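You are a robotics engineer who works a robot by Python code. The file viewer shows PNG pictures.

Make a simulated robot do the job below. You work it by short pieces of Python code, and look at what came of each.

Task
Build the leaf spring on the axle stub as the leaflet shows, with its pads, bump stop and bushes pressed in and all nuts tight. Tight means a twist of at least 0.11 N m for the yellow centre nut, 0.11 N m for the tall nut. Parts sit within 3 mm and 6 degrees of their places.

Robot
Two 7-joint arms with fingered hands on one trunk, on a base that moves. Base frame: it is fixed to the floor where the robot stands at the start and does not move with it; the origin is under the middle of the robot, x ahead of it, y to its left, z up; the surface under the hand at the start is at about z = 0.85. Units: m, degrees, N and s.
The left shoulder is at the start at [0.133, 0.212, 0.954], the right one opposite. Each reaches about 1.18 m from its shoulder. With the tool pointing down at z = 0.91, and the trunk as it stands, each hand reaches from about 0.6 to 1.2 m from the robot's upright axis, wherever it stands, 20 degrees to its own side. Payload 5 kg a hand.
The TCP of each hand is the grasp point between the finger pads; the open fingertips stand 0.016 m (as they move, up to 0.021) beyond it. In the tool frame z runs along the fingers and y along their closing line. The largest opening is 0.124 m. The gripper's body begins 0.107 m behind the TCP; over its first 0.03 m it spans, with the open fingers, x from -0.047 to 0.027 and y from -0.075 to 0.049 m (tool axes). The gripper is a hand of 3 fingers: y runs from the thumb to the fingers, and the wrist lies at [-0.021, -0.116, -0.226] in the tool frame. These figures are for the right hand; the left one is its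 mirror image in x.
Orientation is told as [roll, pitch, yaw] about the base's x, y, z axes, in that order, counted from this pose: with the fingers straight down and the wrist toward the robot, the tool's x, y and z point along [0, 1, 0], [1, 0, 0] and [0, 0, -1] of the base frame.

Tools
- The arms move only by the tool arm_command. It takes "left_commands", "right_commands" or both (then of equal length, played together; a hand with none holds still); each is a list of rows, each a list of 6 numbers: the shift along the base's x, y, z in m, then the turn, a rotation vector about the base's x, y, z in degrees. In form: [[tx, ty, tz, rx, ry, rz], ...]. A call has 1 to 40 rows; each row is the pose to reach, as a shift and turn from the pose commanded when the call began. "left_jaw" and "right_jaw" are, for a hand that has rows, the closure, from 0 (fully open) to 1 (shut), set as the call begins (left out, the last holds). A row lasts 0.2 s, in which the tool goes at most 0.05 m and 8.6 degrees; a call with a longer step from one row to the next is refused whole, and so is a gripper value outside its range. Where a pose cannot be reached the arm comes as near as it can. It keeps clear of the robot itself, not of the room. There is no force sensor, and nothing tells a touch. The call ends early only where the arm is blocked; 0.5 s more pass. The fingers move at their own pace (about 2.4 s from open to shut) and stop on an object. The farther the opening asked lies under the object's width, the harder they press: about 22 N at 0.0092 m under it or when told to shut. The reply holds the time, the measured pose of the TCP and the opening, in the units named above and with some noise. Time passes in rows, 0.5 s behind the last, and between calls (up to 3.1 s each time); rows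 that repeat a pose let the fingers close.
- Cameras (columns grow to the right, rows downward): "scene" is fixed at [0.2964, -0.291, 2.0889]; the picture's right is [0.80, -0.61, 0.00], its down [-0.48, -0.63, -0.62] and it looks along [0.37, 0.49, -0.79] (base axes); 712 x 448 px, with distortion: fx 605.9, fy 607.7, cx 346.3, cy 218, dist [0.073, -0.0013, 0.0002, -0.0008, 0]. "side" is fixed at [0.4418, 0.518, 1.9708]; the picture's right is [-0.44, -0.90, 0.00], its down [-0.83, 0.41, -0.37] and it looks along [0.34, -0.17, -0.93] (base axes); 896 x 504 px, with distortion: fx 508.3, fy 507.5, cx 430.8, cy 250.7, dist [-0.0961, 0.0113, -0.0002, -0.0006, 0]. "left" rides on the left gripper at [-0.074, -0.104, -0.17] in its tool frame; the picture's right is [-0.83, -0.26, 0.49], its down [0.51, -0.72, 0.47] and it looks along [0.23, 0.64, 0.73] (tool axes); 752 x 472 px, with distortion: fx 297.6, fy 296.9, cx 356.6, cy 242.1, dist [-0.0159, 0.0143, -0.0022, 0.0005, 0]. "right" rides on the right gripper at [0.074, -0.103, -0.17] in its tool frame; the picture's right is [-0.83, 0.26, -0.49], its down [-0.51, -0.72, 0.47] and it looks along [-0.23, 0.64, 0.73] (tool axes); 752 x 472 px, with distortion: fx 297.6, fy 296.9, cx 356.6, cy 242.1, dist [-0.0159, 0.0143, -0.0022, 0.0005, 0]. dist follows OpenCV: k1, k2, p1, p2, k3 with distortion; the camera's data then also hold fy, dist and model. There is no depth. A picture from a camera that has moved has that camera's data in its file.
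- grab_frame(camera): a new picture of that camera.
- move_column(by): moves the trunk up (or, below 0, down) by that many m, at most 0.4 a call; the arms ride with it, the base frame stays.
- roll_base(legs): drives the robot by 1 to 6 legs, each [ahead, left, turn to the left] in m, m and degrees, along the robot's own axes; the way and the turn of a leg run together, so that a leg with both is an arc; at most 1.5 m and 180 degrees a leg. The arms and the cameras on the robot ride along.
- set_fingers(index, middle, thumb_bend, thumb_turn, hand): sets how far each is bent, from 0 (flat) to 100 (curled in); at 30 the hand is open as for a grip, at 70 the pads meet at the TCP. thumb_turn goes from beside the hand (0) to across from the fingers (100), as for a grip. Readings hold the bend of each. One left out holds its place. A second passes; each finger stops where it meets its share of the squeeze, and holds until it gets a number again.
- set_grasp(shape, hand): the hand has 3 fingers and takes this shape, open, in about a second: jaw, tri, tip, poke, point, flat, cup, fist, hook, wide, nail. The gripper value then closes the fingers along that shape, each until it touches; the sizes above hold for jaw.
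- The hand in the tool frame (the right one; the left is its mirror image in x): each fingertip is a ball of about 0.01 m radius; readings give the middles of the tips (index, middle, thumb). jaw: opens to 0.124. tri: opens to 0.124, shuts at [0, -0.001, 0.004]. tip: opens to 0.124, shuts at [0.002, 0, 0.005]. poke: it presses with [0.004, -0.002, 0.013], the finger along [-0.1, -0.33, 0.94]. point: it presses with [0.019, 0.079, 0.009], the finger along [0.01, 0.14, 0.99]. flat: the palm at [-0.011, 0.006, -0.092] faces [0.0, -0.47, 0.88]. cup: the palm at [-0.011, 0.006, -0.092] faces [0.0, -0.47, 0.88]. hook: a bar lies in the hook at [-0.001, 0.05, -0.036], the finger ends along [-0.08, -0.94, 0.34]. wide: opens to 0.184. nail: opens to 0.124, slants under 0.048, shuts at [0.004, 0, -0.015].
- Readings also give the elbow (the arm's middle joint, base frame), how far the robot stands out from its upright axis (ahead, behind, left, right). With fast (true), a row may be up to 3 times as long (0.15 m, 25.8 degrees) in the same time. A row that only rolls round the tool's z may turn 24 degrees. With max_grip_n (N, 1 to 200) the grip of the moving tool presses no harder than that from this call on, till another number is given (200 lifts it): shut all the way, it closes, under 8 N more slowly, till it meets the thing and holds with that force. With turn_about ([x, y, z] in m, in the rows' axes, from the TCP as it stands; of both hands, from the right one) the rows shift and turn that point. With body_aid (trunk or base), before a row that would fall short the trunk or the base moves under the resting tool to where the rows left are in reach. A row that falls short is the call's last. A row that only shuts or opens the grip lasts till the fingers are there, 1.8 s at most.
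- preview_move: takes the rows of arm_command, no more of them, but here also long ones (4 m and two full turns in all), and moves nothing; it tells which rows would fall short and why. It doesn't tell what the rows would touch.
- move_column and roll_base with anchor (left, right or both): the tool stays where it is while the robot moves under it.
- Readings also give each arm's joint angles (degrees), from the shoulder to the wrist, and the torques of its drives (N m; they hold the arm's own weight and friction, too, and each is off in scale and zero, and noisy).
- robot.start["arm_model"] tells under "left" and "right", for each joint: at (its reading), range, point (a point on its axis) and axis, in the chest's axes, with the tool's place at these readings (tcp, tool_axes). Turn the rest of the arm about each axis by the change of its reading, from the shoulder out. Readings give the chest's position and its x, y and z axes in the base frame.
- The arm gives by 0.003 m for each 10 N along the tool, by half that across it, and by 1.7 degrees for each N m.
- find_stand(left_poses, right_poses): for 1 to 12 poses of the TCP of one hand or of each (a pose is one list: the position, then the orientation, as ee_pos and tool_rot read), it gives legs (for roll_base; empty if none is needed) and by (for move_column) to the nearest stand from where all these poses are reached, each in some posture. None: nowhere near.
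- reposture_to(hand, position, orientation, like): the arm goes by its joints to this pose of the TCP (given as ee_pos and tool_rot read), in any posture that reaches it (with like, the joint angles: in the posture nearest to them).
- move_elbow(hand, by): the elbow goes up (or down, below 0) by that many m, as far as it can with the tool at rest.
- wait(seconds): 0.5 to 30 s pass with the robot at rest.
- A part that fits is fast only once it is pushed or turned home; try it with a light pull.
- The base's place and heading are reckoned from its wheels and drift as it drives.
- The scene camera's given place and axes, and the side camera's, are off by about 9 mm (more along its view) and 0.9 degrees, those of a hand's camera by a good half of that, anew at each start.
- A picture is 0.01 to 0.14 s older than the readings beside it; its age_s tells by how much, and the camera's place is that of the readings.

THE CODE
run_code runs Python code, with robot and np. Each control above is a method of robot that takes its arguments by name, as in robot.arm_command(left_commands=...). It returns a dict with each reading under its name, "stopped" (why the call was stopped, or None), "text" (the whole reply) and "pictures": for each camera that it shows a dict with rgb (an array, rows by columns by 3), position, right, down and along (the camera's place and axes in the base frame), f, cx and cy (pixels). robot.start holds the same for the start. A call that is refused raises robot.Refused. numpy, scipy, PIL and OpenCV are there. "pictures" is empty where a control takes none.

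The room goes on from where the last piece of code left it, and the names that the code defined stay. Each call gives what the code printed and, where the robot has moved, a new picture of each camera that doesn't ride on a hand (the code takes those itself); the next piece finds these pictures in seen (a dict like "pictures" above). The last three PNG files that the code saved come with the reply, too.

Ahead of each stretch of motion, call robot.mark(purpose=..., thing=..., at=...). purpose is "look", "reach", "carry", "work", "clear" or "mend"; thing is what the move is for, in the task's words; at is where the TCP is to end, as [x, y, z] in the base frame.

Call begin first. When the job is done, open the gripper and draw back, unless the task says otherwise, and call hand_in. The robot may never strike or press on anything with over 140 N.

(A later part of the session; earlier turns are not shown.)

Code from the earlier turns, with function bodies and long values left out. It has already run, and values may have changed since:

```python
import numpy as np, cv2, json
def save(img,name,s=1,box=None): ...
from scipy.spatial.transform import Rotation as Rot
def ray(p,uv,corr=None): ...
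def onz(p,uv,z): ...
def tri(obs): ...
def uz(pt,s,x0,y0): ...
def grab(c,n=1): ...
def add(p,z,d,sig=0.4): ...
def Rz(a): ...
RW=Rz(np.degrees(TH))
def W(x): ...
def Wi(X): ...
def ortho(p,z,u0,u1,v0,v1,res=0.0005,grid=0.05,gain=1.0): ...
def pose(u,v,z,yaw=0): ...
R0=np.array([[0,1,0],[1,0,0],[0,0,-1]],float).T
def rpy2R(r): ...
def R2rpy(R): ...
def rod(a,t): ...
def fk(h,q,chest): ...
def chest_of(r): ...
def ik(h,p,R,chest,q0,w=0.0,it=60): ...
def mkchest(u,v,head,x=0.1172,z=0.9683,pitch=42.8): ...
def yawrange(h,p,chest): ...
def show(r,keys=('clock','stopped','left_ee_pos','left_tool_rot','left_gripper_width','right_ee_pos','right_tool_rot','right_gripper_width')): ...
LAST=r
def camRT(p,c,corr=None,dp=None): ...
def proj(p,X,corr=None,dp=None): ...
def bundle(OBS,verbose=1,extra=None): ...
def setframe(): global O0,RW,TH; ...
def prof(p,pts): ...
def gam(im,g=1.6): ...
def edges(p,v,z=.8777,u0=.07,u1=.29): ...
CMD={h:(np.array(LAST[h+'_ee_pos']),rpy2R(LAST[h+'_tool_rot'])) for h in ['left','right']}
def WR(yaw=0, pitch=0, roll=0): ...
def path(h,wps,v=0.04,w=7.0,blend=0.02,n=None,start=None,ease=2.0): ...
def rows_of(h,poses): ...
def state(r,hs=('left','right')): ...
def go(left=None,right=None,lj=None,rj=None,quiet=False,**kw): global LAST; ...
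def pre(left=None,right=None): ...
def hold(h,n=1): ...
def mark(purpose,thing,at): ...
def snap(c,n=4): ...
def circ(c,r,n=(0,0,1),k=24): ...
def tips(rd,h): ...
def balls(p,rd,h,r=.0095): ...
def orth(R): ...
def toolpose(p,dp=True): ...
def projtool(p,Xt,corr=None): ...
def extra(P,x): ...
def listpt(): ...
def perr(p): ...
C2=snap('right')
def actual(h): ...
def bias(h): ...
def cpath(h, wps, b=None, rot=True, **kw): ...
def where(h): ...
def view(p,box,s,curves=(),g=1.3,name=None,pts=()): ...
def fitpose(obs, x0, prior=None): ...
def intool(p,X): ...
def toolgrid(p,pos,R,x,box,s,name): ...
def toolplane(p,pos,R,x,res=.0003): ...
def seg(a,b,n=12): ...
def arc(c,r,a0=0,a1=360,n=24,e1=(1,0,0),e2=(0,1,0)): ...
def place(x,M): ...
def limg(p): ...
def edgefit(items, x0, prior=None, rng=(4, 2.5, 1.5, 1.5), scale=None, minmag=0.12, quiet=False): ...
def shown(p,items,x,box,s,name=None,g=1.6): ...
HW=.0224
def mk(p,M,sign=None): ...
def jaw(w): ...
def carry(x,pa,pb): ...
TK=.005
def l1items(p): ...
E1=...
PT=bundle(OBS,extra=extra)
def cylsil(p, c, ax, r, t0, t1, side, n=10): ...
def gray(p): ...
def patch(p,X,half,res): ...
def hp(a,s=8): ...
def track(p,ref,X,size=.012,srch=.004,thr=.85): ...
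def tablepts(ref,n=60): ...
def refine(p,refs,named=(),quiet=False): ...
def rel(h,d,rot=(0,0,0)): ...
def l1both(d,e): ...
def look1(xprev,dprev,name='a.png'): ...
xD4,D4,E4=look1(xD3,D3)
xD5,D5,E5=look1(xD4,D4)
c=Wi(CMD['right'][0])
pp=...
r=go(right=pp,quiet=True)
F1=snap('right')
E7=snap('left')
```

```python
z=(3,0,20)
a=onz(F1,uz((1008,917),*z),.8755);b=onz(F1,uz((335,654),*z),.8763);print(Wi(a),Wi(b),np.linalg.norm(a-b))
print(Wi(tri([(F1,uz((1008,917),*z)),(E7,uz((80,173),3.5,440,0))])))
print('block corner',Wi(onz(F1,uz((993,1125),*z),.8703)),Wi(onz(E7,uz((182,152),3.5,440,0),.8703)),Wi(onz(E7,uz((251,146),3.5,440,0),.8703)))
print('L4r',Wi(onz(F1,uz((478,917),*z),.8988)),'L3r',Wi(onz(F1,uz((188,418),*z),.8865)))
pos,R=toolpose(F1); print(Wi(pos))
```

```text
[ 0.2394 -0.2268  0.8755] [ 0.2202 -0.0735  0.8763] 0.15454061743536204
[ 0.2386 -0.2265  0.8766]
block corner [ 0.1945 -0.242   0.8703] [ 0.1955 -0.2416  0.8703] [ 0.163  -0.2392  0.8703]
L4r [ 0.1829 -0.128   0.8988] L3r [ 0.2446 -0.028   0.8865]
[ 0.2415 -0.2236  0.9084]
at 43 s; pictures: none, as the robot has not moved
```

```python
def rbias(p):
    h=p['cam'];pos,R=toolpose(p); return (pos-CMD[h][0])@RW, R@CMD[h][1].T
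r=go(right=cpath('right',[([.2382,-.2227,.895],WR(7)),([.2382,-.2227,.8755],WR(7))],b=rbias(F1),v=.008,w=4,blend=.006),quiet=True); where('right'); print(r['right_joint torques'],r['right_gripper_width'])
F2=snap('right'); refine(F2,[F1],['pad1','r1','r2','ph3','ph4'])
view(F2,(0,20,450,420),2.5,balls(F2,LAST,'right'),name='a.png',g=1.6); print('hole in tool',intool(F2,W([.2392,-.2267,.8757]))*1000)
xs=edgefit([(F2,lambda x:W(arc([x[0],x[1],.8757],.0056)))],[.2392,-.2267],rng=(3,2,1.5)); print(intool(F2,W([*xs,.8757]))*1000)
```

```text
right true [ 238.2 -221.7  876. ] rpy [ 0.22 -0.31  6.93] off cmd [-2.  -1.6  0.9]
[38.07, 3.16, 22.46, -4.07, -0.74, 0.51, -0.38] 0.0577
right refined n 11 dp [ 0.2 -1.1 -1. ] [-0.06  0.05  0.04] med res 0.12
hole in tool [-3.9202  0.4763 -0.8431]
fit [ 238.87 -226.97] sd [0.09 0.1 ] rms [(0.11, 23)]
[-4.1516  0.1106 -0.8454]
at 45 s; pictures: scene, side, a.png
```

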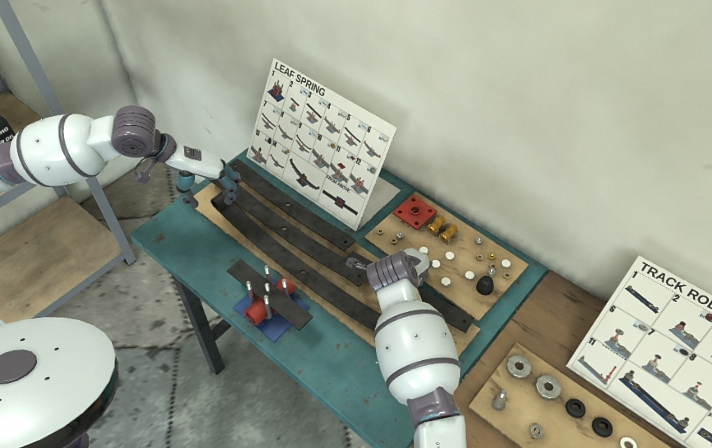

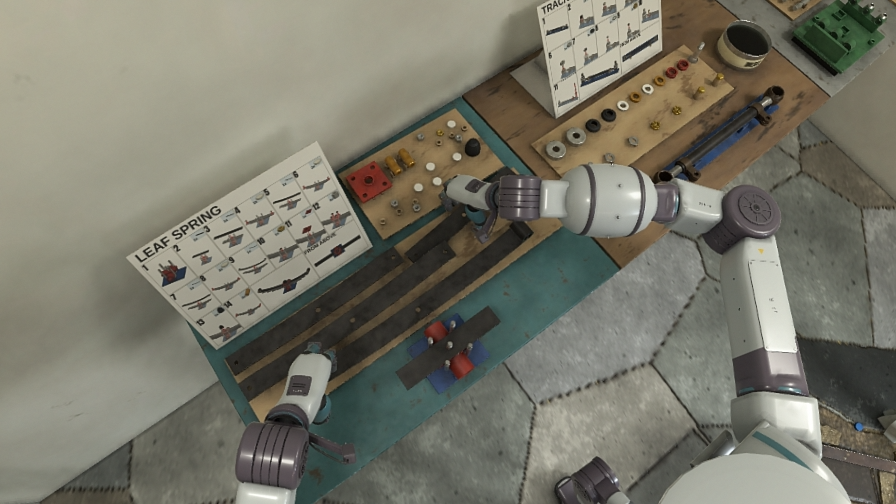

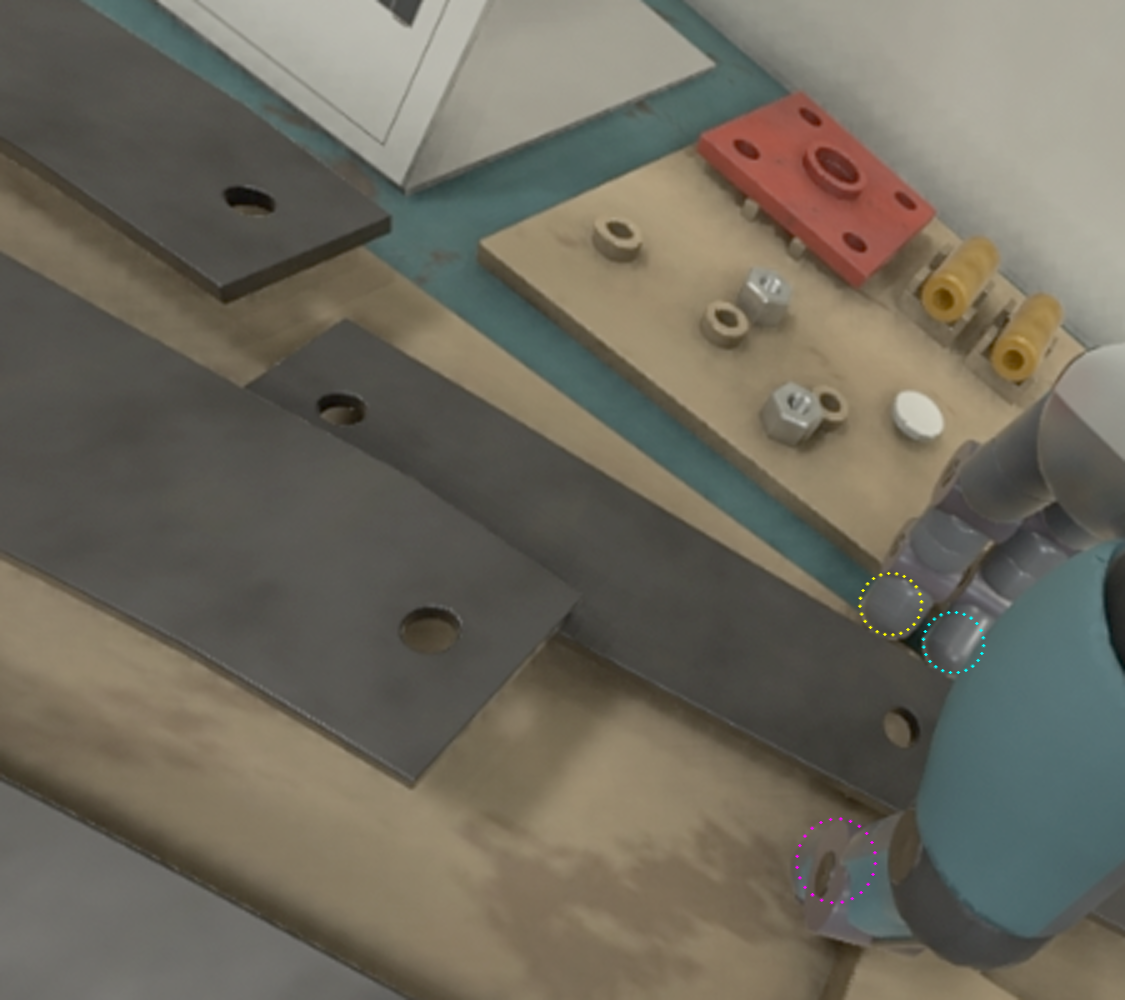

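```python
r=go(right=hold('right',1),rj=1.0,quiet=True); where('right'); print(r['right_joint torques'],r['right_fingertips'],r['right_gripper_width'])
mark('carry','second leaf',[0,0,.92])
r=go(right=path('right',[rel('right',[2,0,4],[0,0,-3]),rel('right',[4,-2,8],[0,0,-7]),rel('right',[4,-4,45],[0,0,-7])],v=.008,w=2.5,blend=.006),quiet=True); where('right'); print(r['right_joint torques'],r['right_fingertips'],r['right_gripper_width'])
F3=snap('right'); refine(F3,[F1],['pad1','r1','r2','ph3','ph4'])
def l2r(d): return [mk(d,seg([HW-.002,.17,.001],[-HW+.002,.17,.001],12)),mk(d,seg([-HW,.11,-TK],[-HW,.03,-TK],16)),mk(d,seg([HW,.11,0],[HW,.03,0],16)),mk(d,arc([0,0,0],.0056)),mk(d,arc([0,.1546,.001],.0048))]
xp=carry(np.r_[.2389,-.227,.8757,0,0,7.1],F2,F3); it=l2r(F3)
view(F3,(0,50,450,420),3,[i[1](xp) for i in it],name='a.png',g=1.8); print(xp)
```

```text
right true [ 237.8 -223.2  872.9] rpy [ 0.37 -0.16  6.81] off cmd [-2.4 -3.  -2.1]
[36.7, 2.06, 21.63, -2.28, -0.4, 0.33, -0.36] [[0.008, 0.0291, 0.0053], [-0.0154, 0.03, 0.0047], [0.0011, -0.029, 0.0039]] 0.0404
right true [ 243.7 -225.4  920.3] rpy [ 0.16  0.21 -0.02] off cmd [-0.5 -1.3  0.3]
[43.12, 2.45, 26.35, -4.62, -1.53, 0.93, -0.3] [[0.0087, 0.0106, 0.0026], [-0.0153, 0.0119, 0.0031], [0.0023, -0.0103, 0.001]] 0.0125
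right refined n 8 dp [-0.9  0.3  0.8] [-0.05  0.02  0.02] med res 0.07
[ 0.243  -0.2294  0.9219 -0.0611  0.4778  0.1345]
at 49 s; pictures: scene, side, a.png
```

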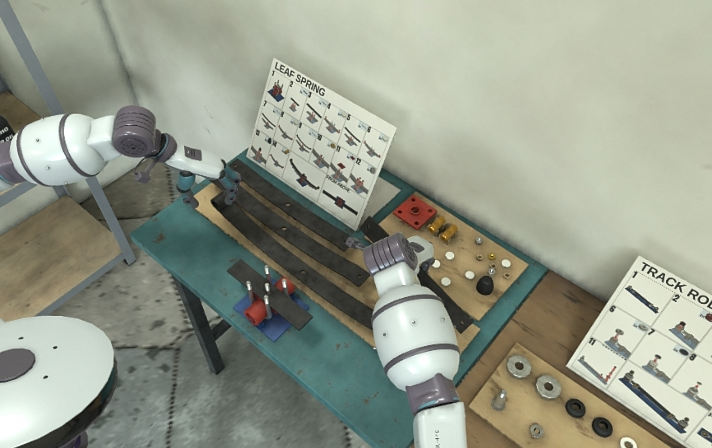

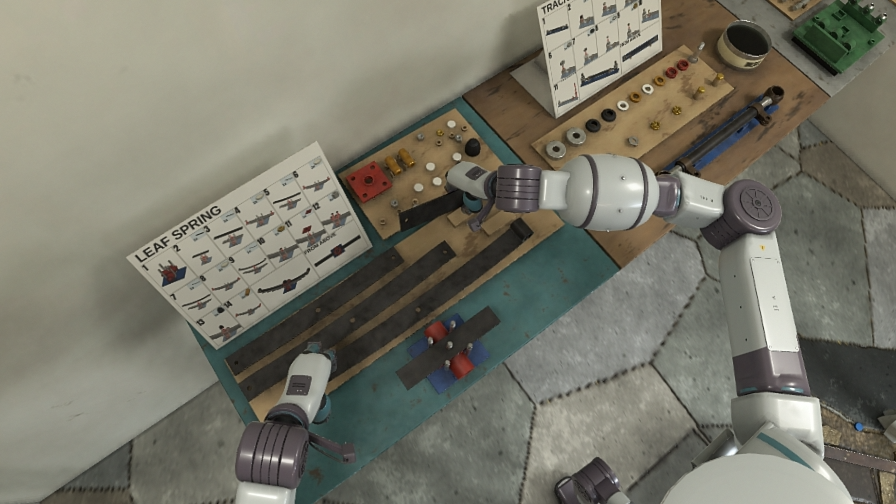

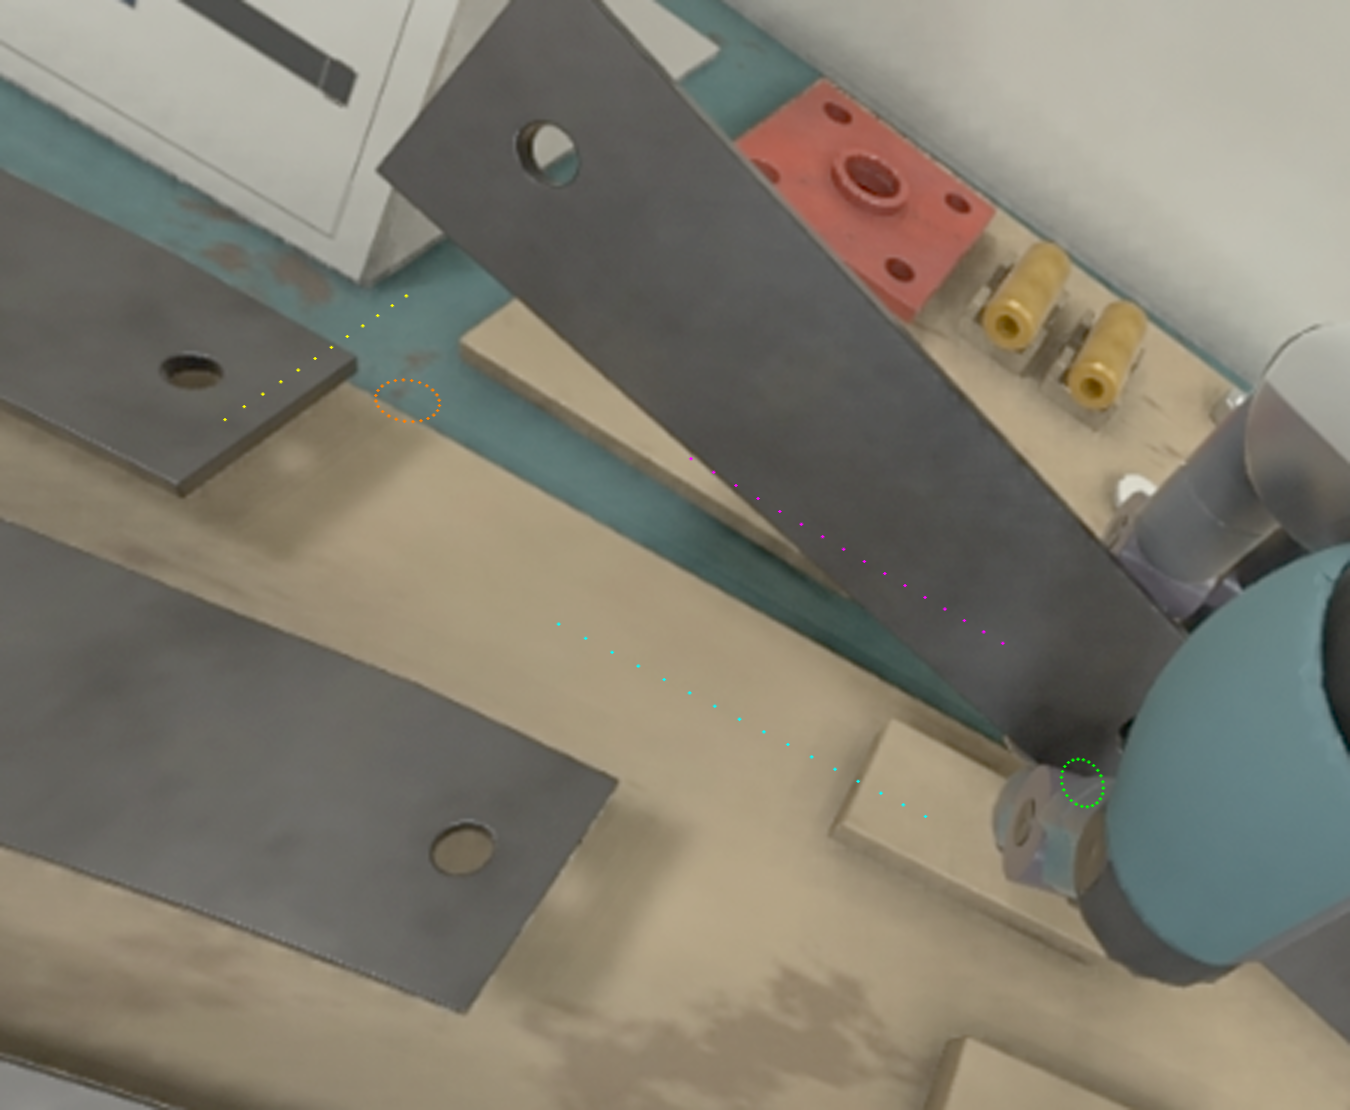

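```python
S2=grab('side',6);S3=grab('scene',6);E8=snap('left');refine(E8,[E1],['uNL'])
view(S2,(380,140,560,270),7,balls(S2,LAST,'right'),name='a.png',g=1.8);view(S3,(345,195,505,355),7,name='b.png',g=1.8)
a=view(E8,(380,0,520,120),6,balls(E8,LAST,'right'),g=1.8);b=view(F3,(330,190,752,472),720/282,g=1.8); save(np.hstack([a,b[:720]]),'c.png')
```

```text
left refined n 32 dp [ 0.5 -0.5 -0.5] [ 0.05  0.   -0.07] med res 0.09
at 49 s; pictures: a.png, b.png, c.png
```

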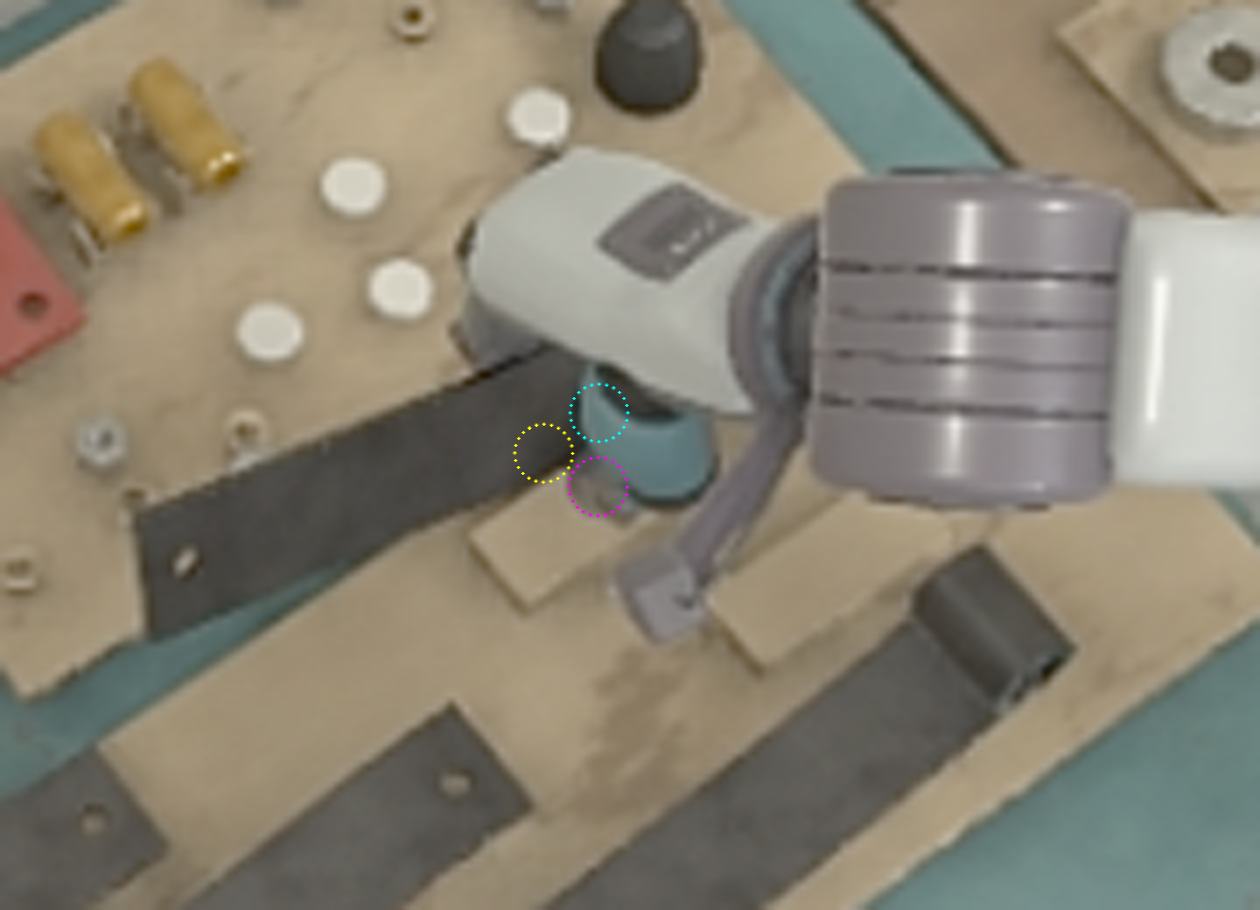

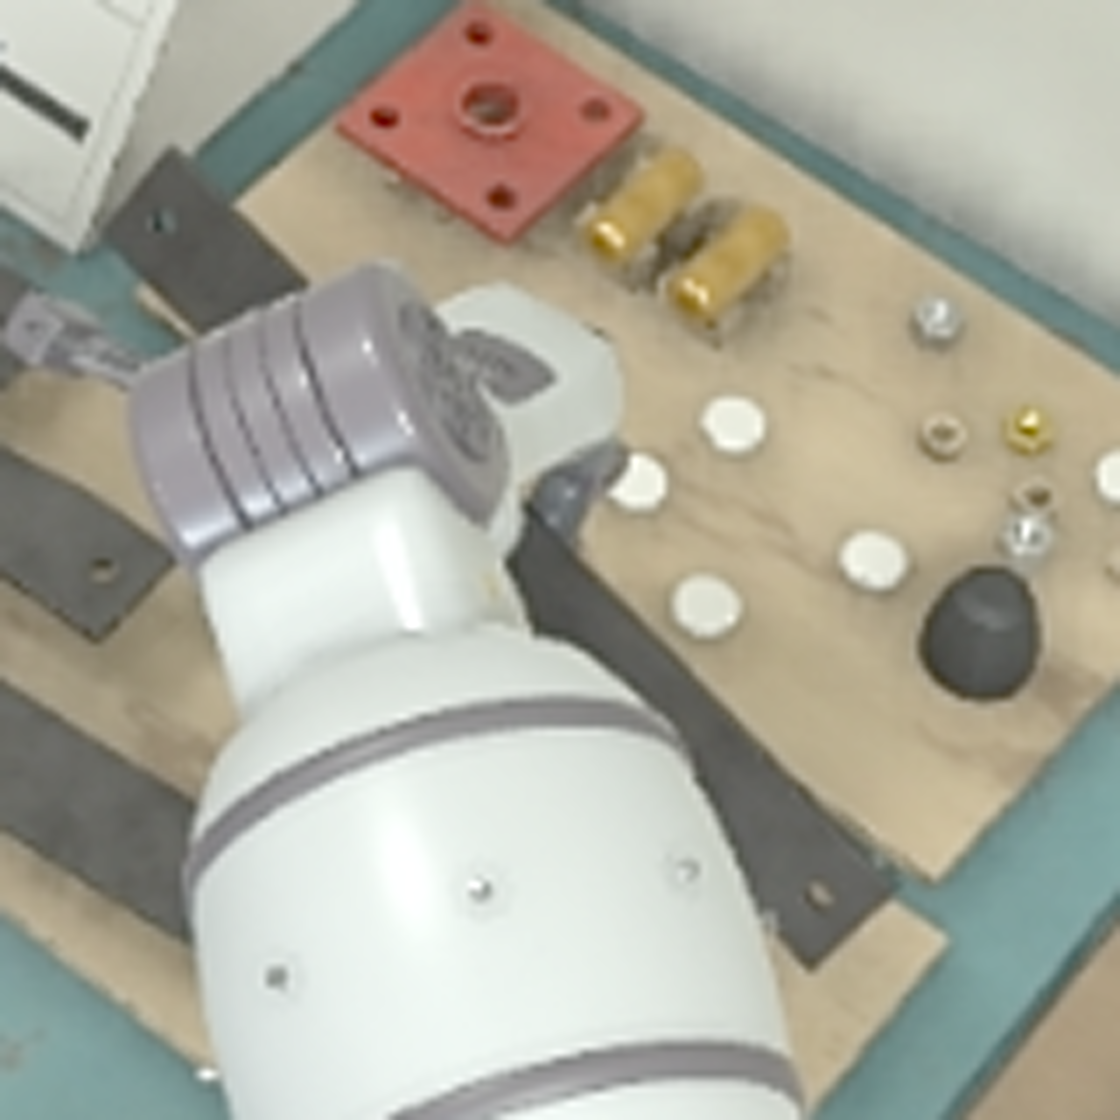

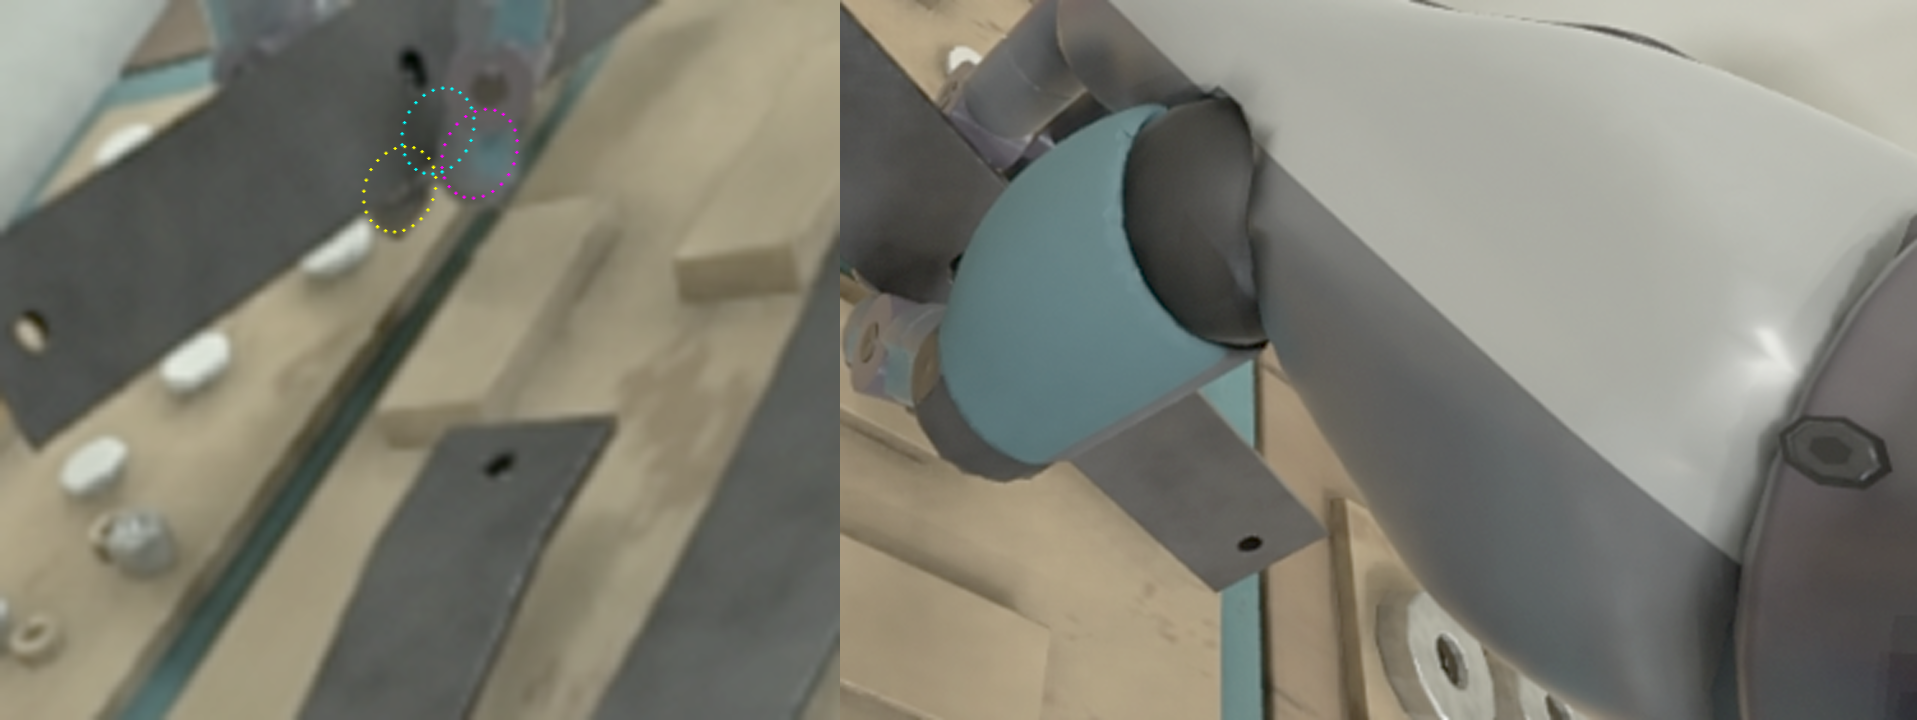

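```python
za=(3,0,50);zb=(720/282,330,190);zs=(7,380,140);zc=(7,345,195);ze=(6,380,0)
hl=[0,.1546,.001];hr=[0,-.1546,.001];NL=[-HW,.17,.001];NR=[-HW,-.17,.001];FL=[HW,.17,.001];FR=[HW,-.17,.001]
ob=[(F3,hl,uz((548,153),*za)),(F3,NL,uz((377,168),*za)),(F3,hr,uz((410,543),*zb)),(F3,NR,uz((377,591),*zb)),(F3,FR,uz((486,533),*zb)),(S2,hl,uz((186,561),*zs)),(S2,NL,uz((147,643),*zs)),(S2,FL,uz((136,513),*zs)),(S3,hl,uz((160,220),*zc)),(S3,hr,uz((820,893),*zc)),(S3,NR,uz((813,972),*zc)),(S3,FR,uz((900,880),*zc)),(E8,hl,uz((32,332),*ze)),(E8,[0,0,0],uz((412,68),*ze)),(E8,NL,uz((37,448),*ze))]
xf=fitpose(ob,[.25,-.23,.93,0,-55,-8])
Rl=Rot.from_rotvec(np.radians(xf[3:])).as_matrix(); print(Rl)
for n,m in dict(NL=NL,NR=NR,FL=FL,FR=FR,Nc=[-HW,0,0],Fc=[HW,0,0]).items(): print(n,np.round(Wi(place(xf,m))*1000,1))
print('tips in leaf frame',np.round((Wi(tips(LAST,'right'))-xf[:3])@Rl*1000,1)); print(LAST['right_bend'])
```

```text
pose [ 253.  -233.   936.8] [ 10.97 -59.45 -11.72] res [ 0.2 -0.7  0.4  0.3 -0.3 -0.4 -0.7  0.7  0.9 -0.5  0.2  0.7  0.9  0.3  0.   1.1  0.2  0.1 -0.3 -0.2 -0.4 -0.7 -0.6  0.8 -0.2  0.3 -0.1  0.2  0.9 -0.1]
[[ 0.4925  0.0772 -0.8669]
 [-0.2575  0.9644 -0.0604]
 [ 0.8313  0.2529  0.4949]]
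NL [254.2 -63.3 961.7]
NR [ 227.9 -391.2  875.7]
FL [276.2 -74.9 999. ]
FR [ 250.  -402.7  913. ]
Nc [ 241.9 -227.2  918.2]
Fc [ 264.  -238.7  955.5]
tips in leaf frame [[-21.   11.8 -10.8]
 [-14.7 -11.4 -10.8]
 [-28.3   4.4   8.5]]
[71.0, 70.0, 66.0, 100.0]
at 49 s; pictures: none, as the robot has not moved
```

```python
def hand_for(p,x,xt):
    # tool pose (kit axes position, base rotation) that takes a held part from pose x to pose xt
    pos,R=toolpose(p); Q=Rot.from_rotvec(np.radians(xt[3:6])).as_matrix()@Rot.from_rotvec(np.radians(x[3:6])).as_matrix().T
    return np.array(xt[:3])+Q@(Wi(pos)-x[:3]), RW@Q@RW.T@R
print('L4r',Wi(onz(F3,uz((462,848),3,0,50),.8988)))
print('block',[np.round(Wi(onz(F3,uz(q,3,0,50),.8703))*1000,1) for q in [(893,721),(835,822)]],[np.round(Wi(onz(E8,uz(q,6,380,0),.8703))*1000,1) for q in [(382,410),(480,402),(590,198)]])
tp,tR=hand_for(F3,xf,[.241,-.227,.913,0,-60,0]); print(tp,np.degrees(Rot.from_matrix(RW.T@tR@R0.T).as_euler('xyz')))
mark('mend','second leaf: lay it back flat on its rest',tp)
r=go(right=cpath('right',[((tp+Wi(toolpose(F3)[0]))/2+[0,0,.01],tR),(tp,tR)],b=rbias(F3),v=.005,w=2.2,blend=.006),quiet=True); where('right'); print(r['right_joint torques'],r['right_fingertips'],r['right_gripper_width'])
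F4=snap('right'); refine(F4,[F1,F3],['pad1','r1','ph3','ph4']);E9=snap('left');refine(E9,[E1],['uNL'])
xp=carry(xf,F3,F4); print(xp)
def l2all(): return [seg(NL,NR,40),seg(FL,FR,40),arc(hl,.0048),arc([0,0,0],.0056)]
view(F4,(0,50,600,472),2.4,[place(xp,m) for m in l2all()],name='a.png',g=1.8); view(E9,(370,0,520,120),7,[place(xp,m) for m in l2all()]+balls(E9,LAST,'right'),g=1.8,name='b.png');
```

```text
L4r [ 0.1828 -0.1278  0.8988]
block [array([ 260.3, -192.9,  870.3]), array([ 228.1, -190.7,  870.3])] [array([ 258.9, -190.9,  870.3]), array([ 227.5, -190.8,  870.3]), array([ 235.4, -274.3,  870.3])]
[ 0.2305 -0.2243  0.8959] [-14.5501   0.6227   4.3769]
right true [ 229.9 -223.1  897.2] rpy [-14.35   0.6    4.39] off cmd [-2.   0.1  2.3]
[43.67, 1.78, 25.52, -4.73, -1.9, 0.2, -0.31] [[0.0095, 0.0086, 0.0028], [-0.0147, 0.0092, 0.0018], [0.0009, -0.0118, 0.0016]] 0.0084
right refined n 18 dp [ 0.4 -0.5 -1.5] [-0.08  0.11  0.07] med res 0.14
left refined n 30 dp [ 0.6 -0.5 -0.5] [ 0.05  0.01 -0.08] med res 0.1
[  0.2407  -0.2263   0.9126   0.1667 -59.8887  -0.0007]
at 53 s; pictures: scene, side, a.png, b.png
```

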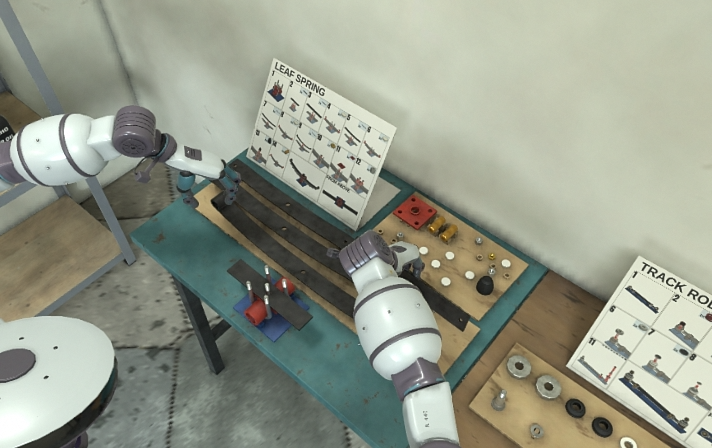

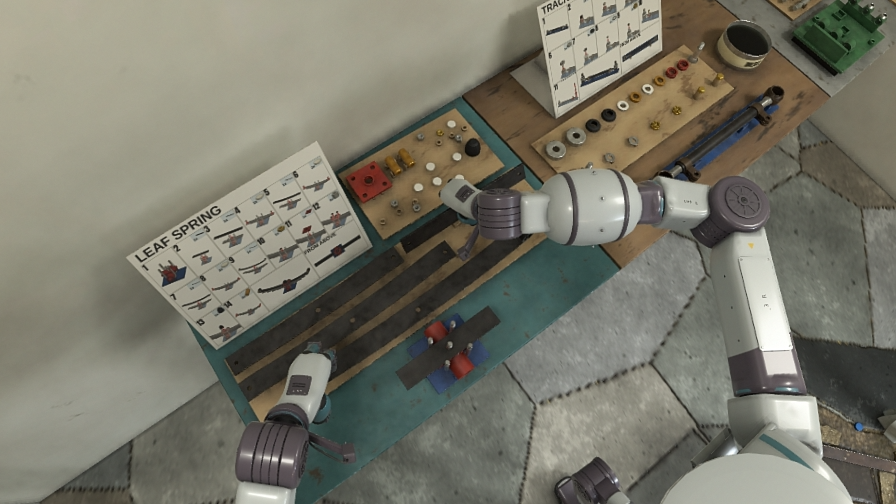

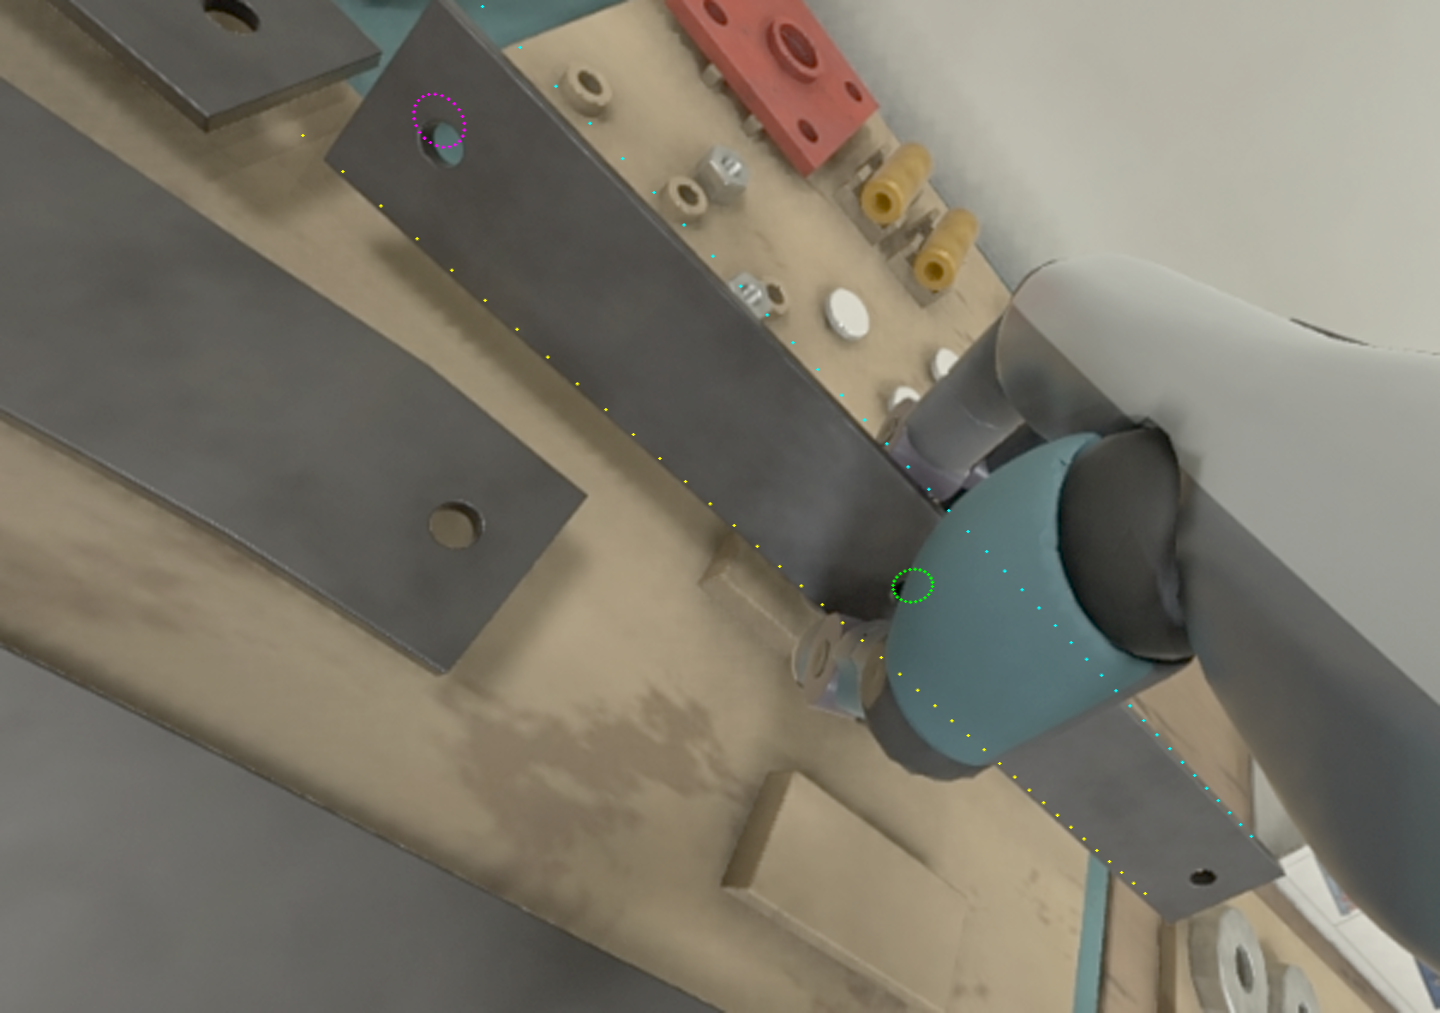

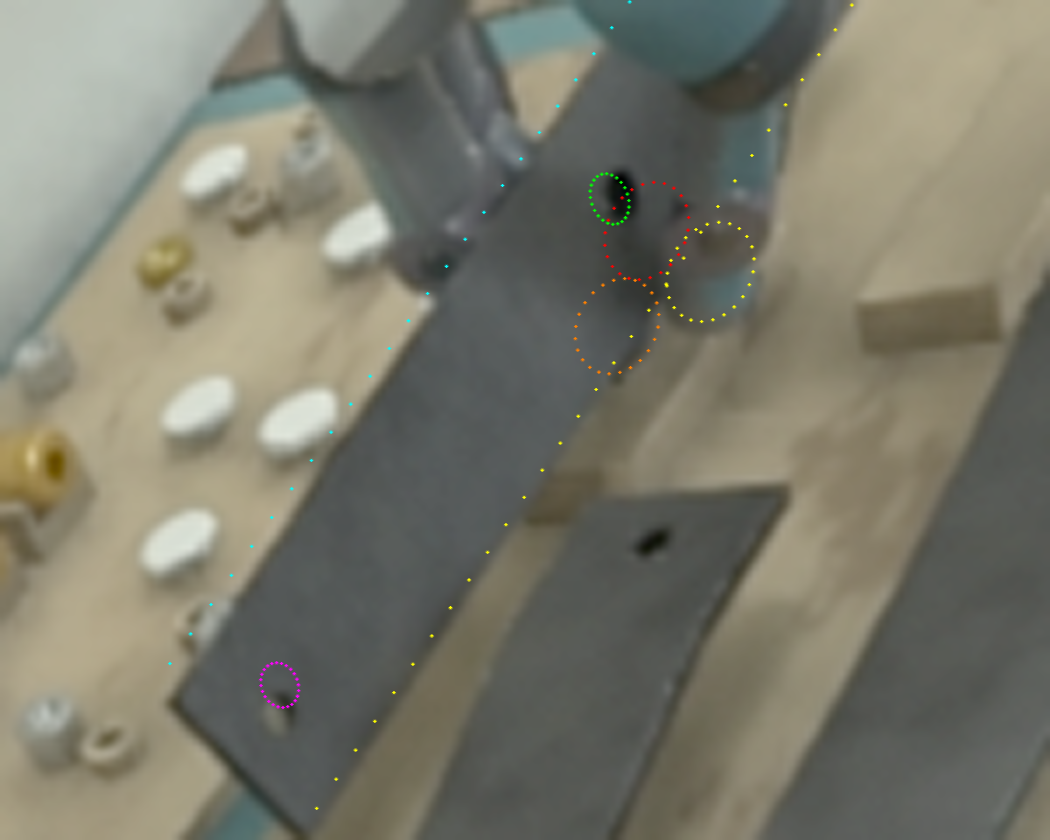

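```python
za=(2.4,0,50);ze=(7,370,0)
ob=[(F4,hl,uz((441,143),*za)),(F4,NL,uz((324,160),*za)),(F4,hr,uz((1203,877),*za)),(F4,NR,uz((1168,921),*za)),(F4,FR,uz((1283,873),*za)),(E9,hl,uz((281,714),*ze)),(E9,[0,0,0],uz((620,194),*ze)),(E9,FL,uz((177,703),*ze))]
xf=fitpose(ob,xp)
Rl=Rot.from_rotvec(np.radians(xf[3:])).as_matrix(); print(Rl)
for n,m in dict(NL=NL,NR=NR,Nc=[-HW,0,0],Ncb=[-HW,0,-TK],Fc=[HW,0,0]).items(): print(n,np.round(Wi(place(xf,m))*1000,1))
pos,R=toolpose(F4);T=Wi(pos+np.array(LAST['right_fingertips'])@R.T);print(T*1000); print('tips in leaf frame',np.round((T-xf[:3])@Rl*1000,1))
```

```text
pose [ 237.6 -226.6  912.7] [ -4.26 -65.2   -0.38] res [-0.  -0.   0.   0.1 -0.7 -0.5 -0.1  0.4  0.8 -0.1 -0.   0.4  0.2  0.2 -0.2 -0.7]
[[ 0.4197  0.0432 -0.9066]
 [ 0.0326  0.9975  0.0626]
 [ 0.9071 -0.0559  0.4172]]
NL [234.7 -57.6 883.3]
NR [ 220.  -396.8  902.3]
Nc [ 228.2 -227.3  892.4]
Ncb [ 232.8 -227.6  890.3]
Fc [ 247.  -225.8  933. ]
[[ 237.9857 -214.4385  890.3736]
 [ 240.4741 -237.5055  897.3538]
 [ 218.3148 -224.0276  893.9323]]
tips in leaf frame [[-19.7  13.3  -8.9]
 [-13.1  -9.9  -9.6]
 [-25.    2.7   9.9]]
at 53 s; pictures: none, as the robot has not moved
```

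```python
r=go(right=path('right',[rel('right',[4,0,-5],[3,0,0])],n=4),quiet=True); where('right'); print(r['right_joint torques'],r['right_fingertips'],r['right_gripper_width'],r['right_bend'])
r=robot.set_fingers(thumb_bend=61,hand='right'); LAST=r; print(r['right_joint torques'],r['right_fingertips'],r['right_gripper_width'],r['right_bend'])
F5=snap('right'); refine(F5,[F4],['pad1','r1','ph3','ph4']);E9=snap('left');refine(E9,[E1],['uNL'])
view(F5,(0,50,600,472),2.4,name='a.png',g=1.8); view(E9,(370,0,520,140),6,balls(E9,LAST,'right'),g=1.8,name='b.png');
```

```text
right true [ 232.4 -224.6  890.3] rpy [-11.51   0.12   4.54] off cmd [-3.5 -1.4  0.4]
[43.11, 3.1, 25.69, -4.41, -1.82, 0.41, -0.3] [[0.0081, 0.0099, 0.0027], [-0.0147, 0.0092, 0.0018], [0.0017, -0.0103, 0.0018]] 0.0088 [71.0, 71.0, 67.0, 100.0]
[38.96, 1.71, 21.6, -3.62, -0.81, -0.02, -0.41] [[0.0081, 0.0099, 0.0027], [-0.0143, 0.0096, 0.0027], [0.0003, -0.0221, 0.0025]] 0.017 [71.0, 70.0, 60.0, 100.0]
right refined n 11 dp [ 1.3 -0.  -0.5] [-0.02  0.04  0.11] med res 0.2
left refined n 35 dp [ 0.5 -0.6 -0.6] [ 0.05 -0.01 -0.1 ] med res 0.07
at 55 s; pictures: scene, side, a.png, b.png
```

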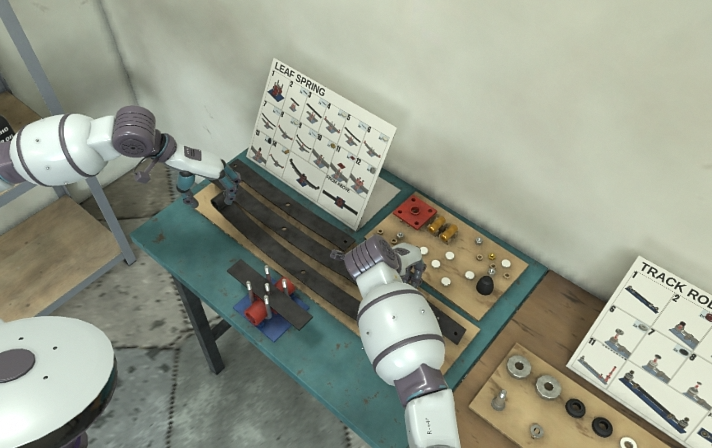

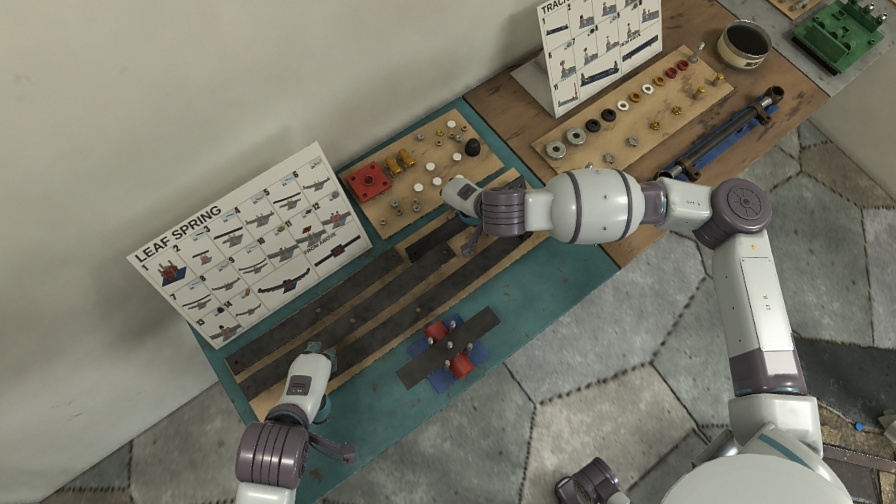

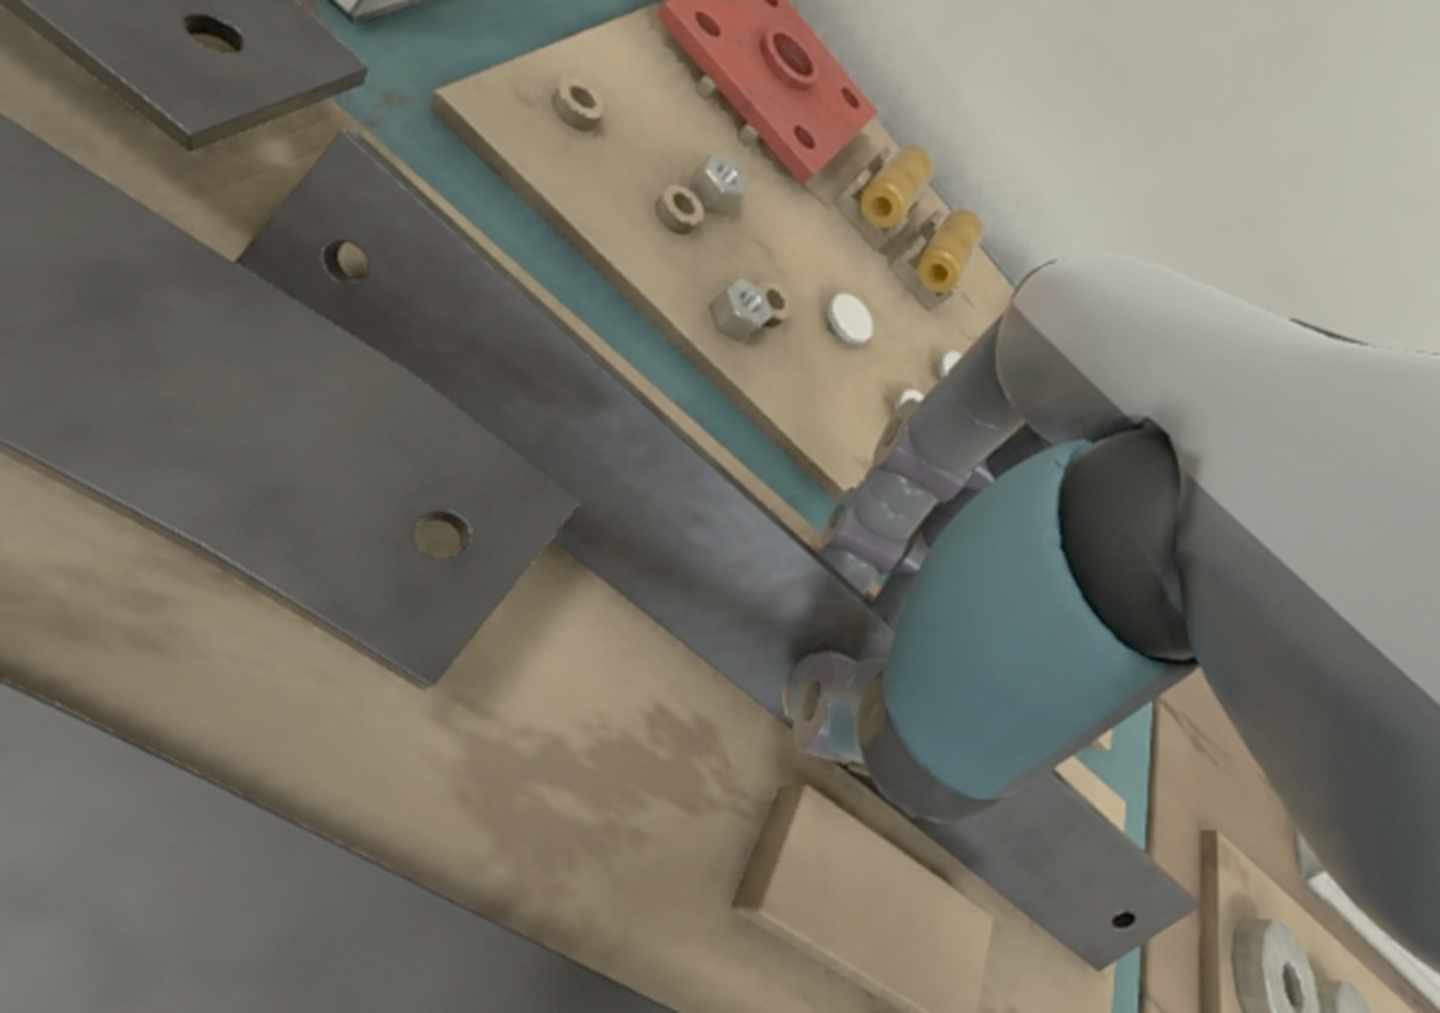

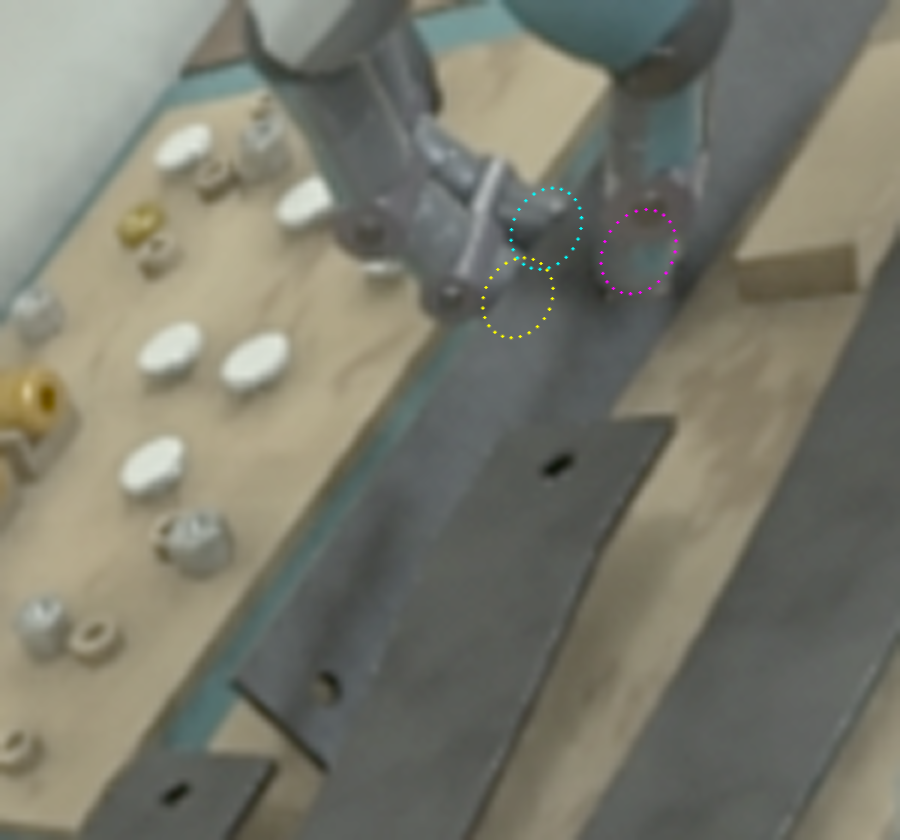

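```python
za=(2.4,0,50);ze=(6,370,0)
ob=[(F5,hl,uz((346,260),*za)),(F5,FL,uz((342,133),*za)),(F5,hr,uz((1124,919),*za)),(F5,NR,uz((1099,970),*za)),(F5,FR,uz((1193,909),*za)),(E9,hl,uz((325,688),*ze)),(E9,FL,uz((238,682),*ze))]
xf=fitpose(ob,[.22,-.227,.875,0,-50,0])
Rl=Rot.from_rotvec(np.radians(xf[3:])).as_matrix(); print(Rl)
for n,m in dict(NL=NL,NR=NR,Nc=[-HW,0,0],Ncb=[-HW,0,-TK],Fc=[HW,0,0],Fcb=[HW,0,-TK]).items(): print(n,np.round(Wi(place(xf,m))*1000,1))
pos,R=toolpose(F5);T=Wi(pos+np.array(LAST['right_fingertips'])@R.T);print(T*1000); print('tips in leaf frame',np.round((T-xf[:3])@Rl*1000,1))
```

```text
pose [ 223.9 -228.5  877.6] [ -1.09 -57.3   -1.36] res [-0.3  1.   0.4 -0.7 -0.8  0.2 -1.1  0.3  1.7 -0.7  0.3  0.8 -0.4 -0.6]
[[ 0.54    0.0288 -0.8412]
 [-0.0113  0.9996  0.027 ]
 [ 0.8416 -0.0051  0.5401]]
NL [215.9 -58.2 858.5]
NR [ 206.1 -398.1  860.2]
Nc [ 211.8 -228.2  858.8]
Ncb [ 216.  -228.3  856.1]
Fc [ 236.  -228.7  896.5]
Fcb [ 240.2 -228.8  893.8]
[[ 243.3584 -215.8484  885.6887]
 [ 244.8115 -237.7502  890.1665]
 [ 212.0674 -225.9801  887.4493]]
tips in leaf frame [[ 17.1  13.1 -11.7]
 [ 21.9  -8.8 -11.1]
 [  1.8   2.1  15.3]]
at 55 s; pictures: none, as the robot has not moved
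```

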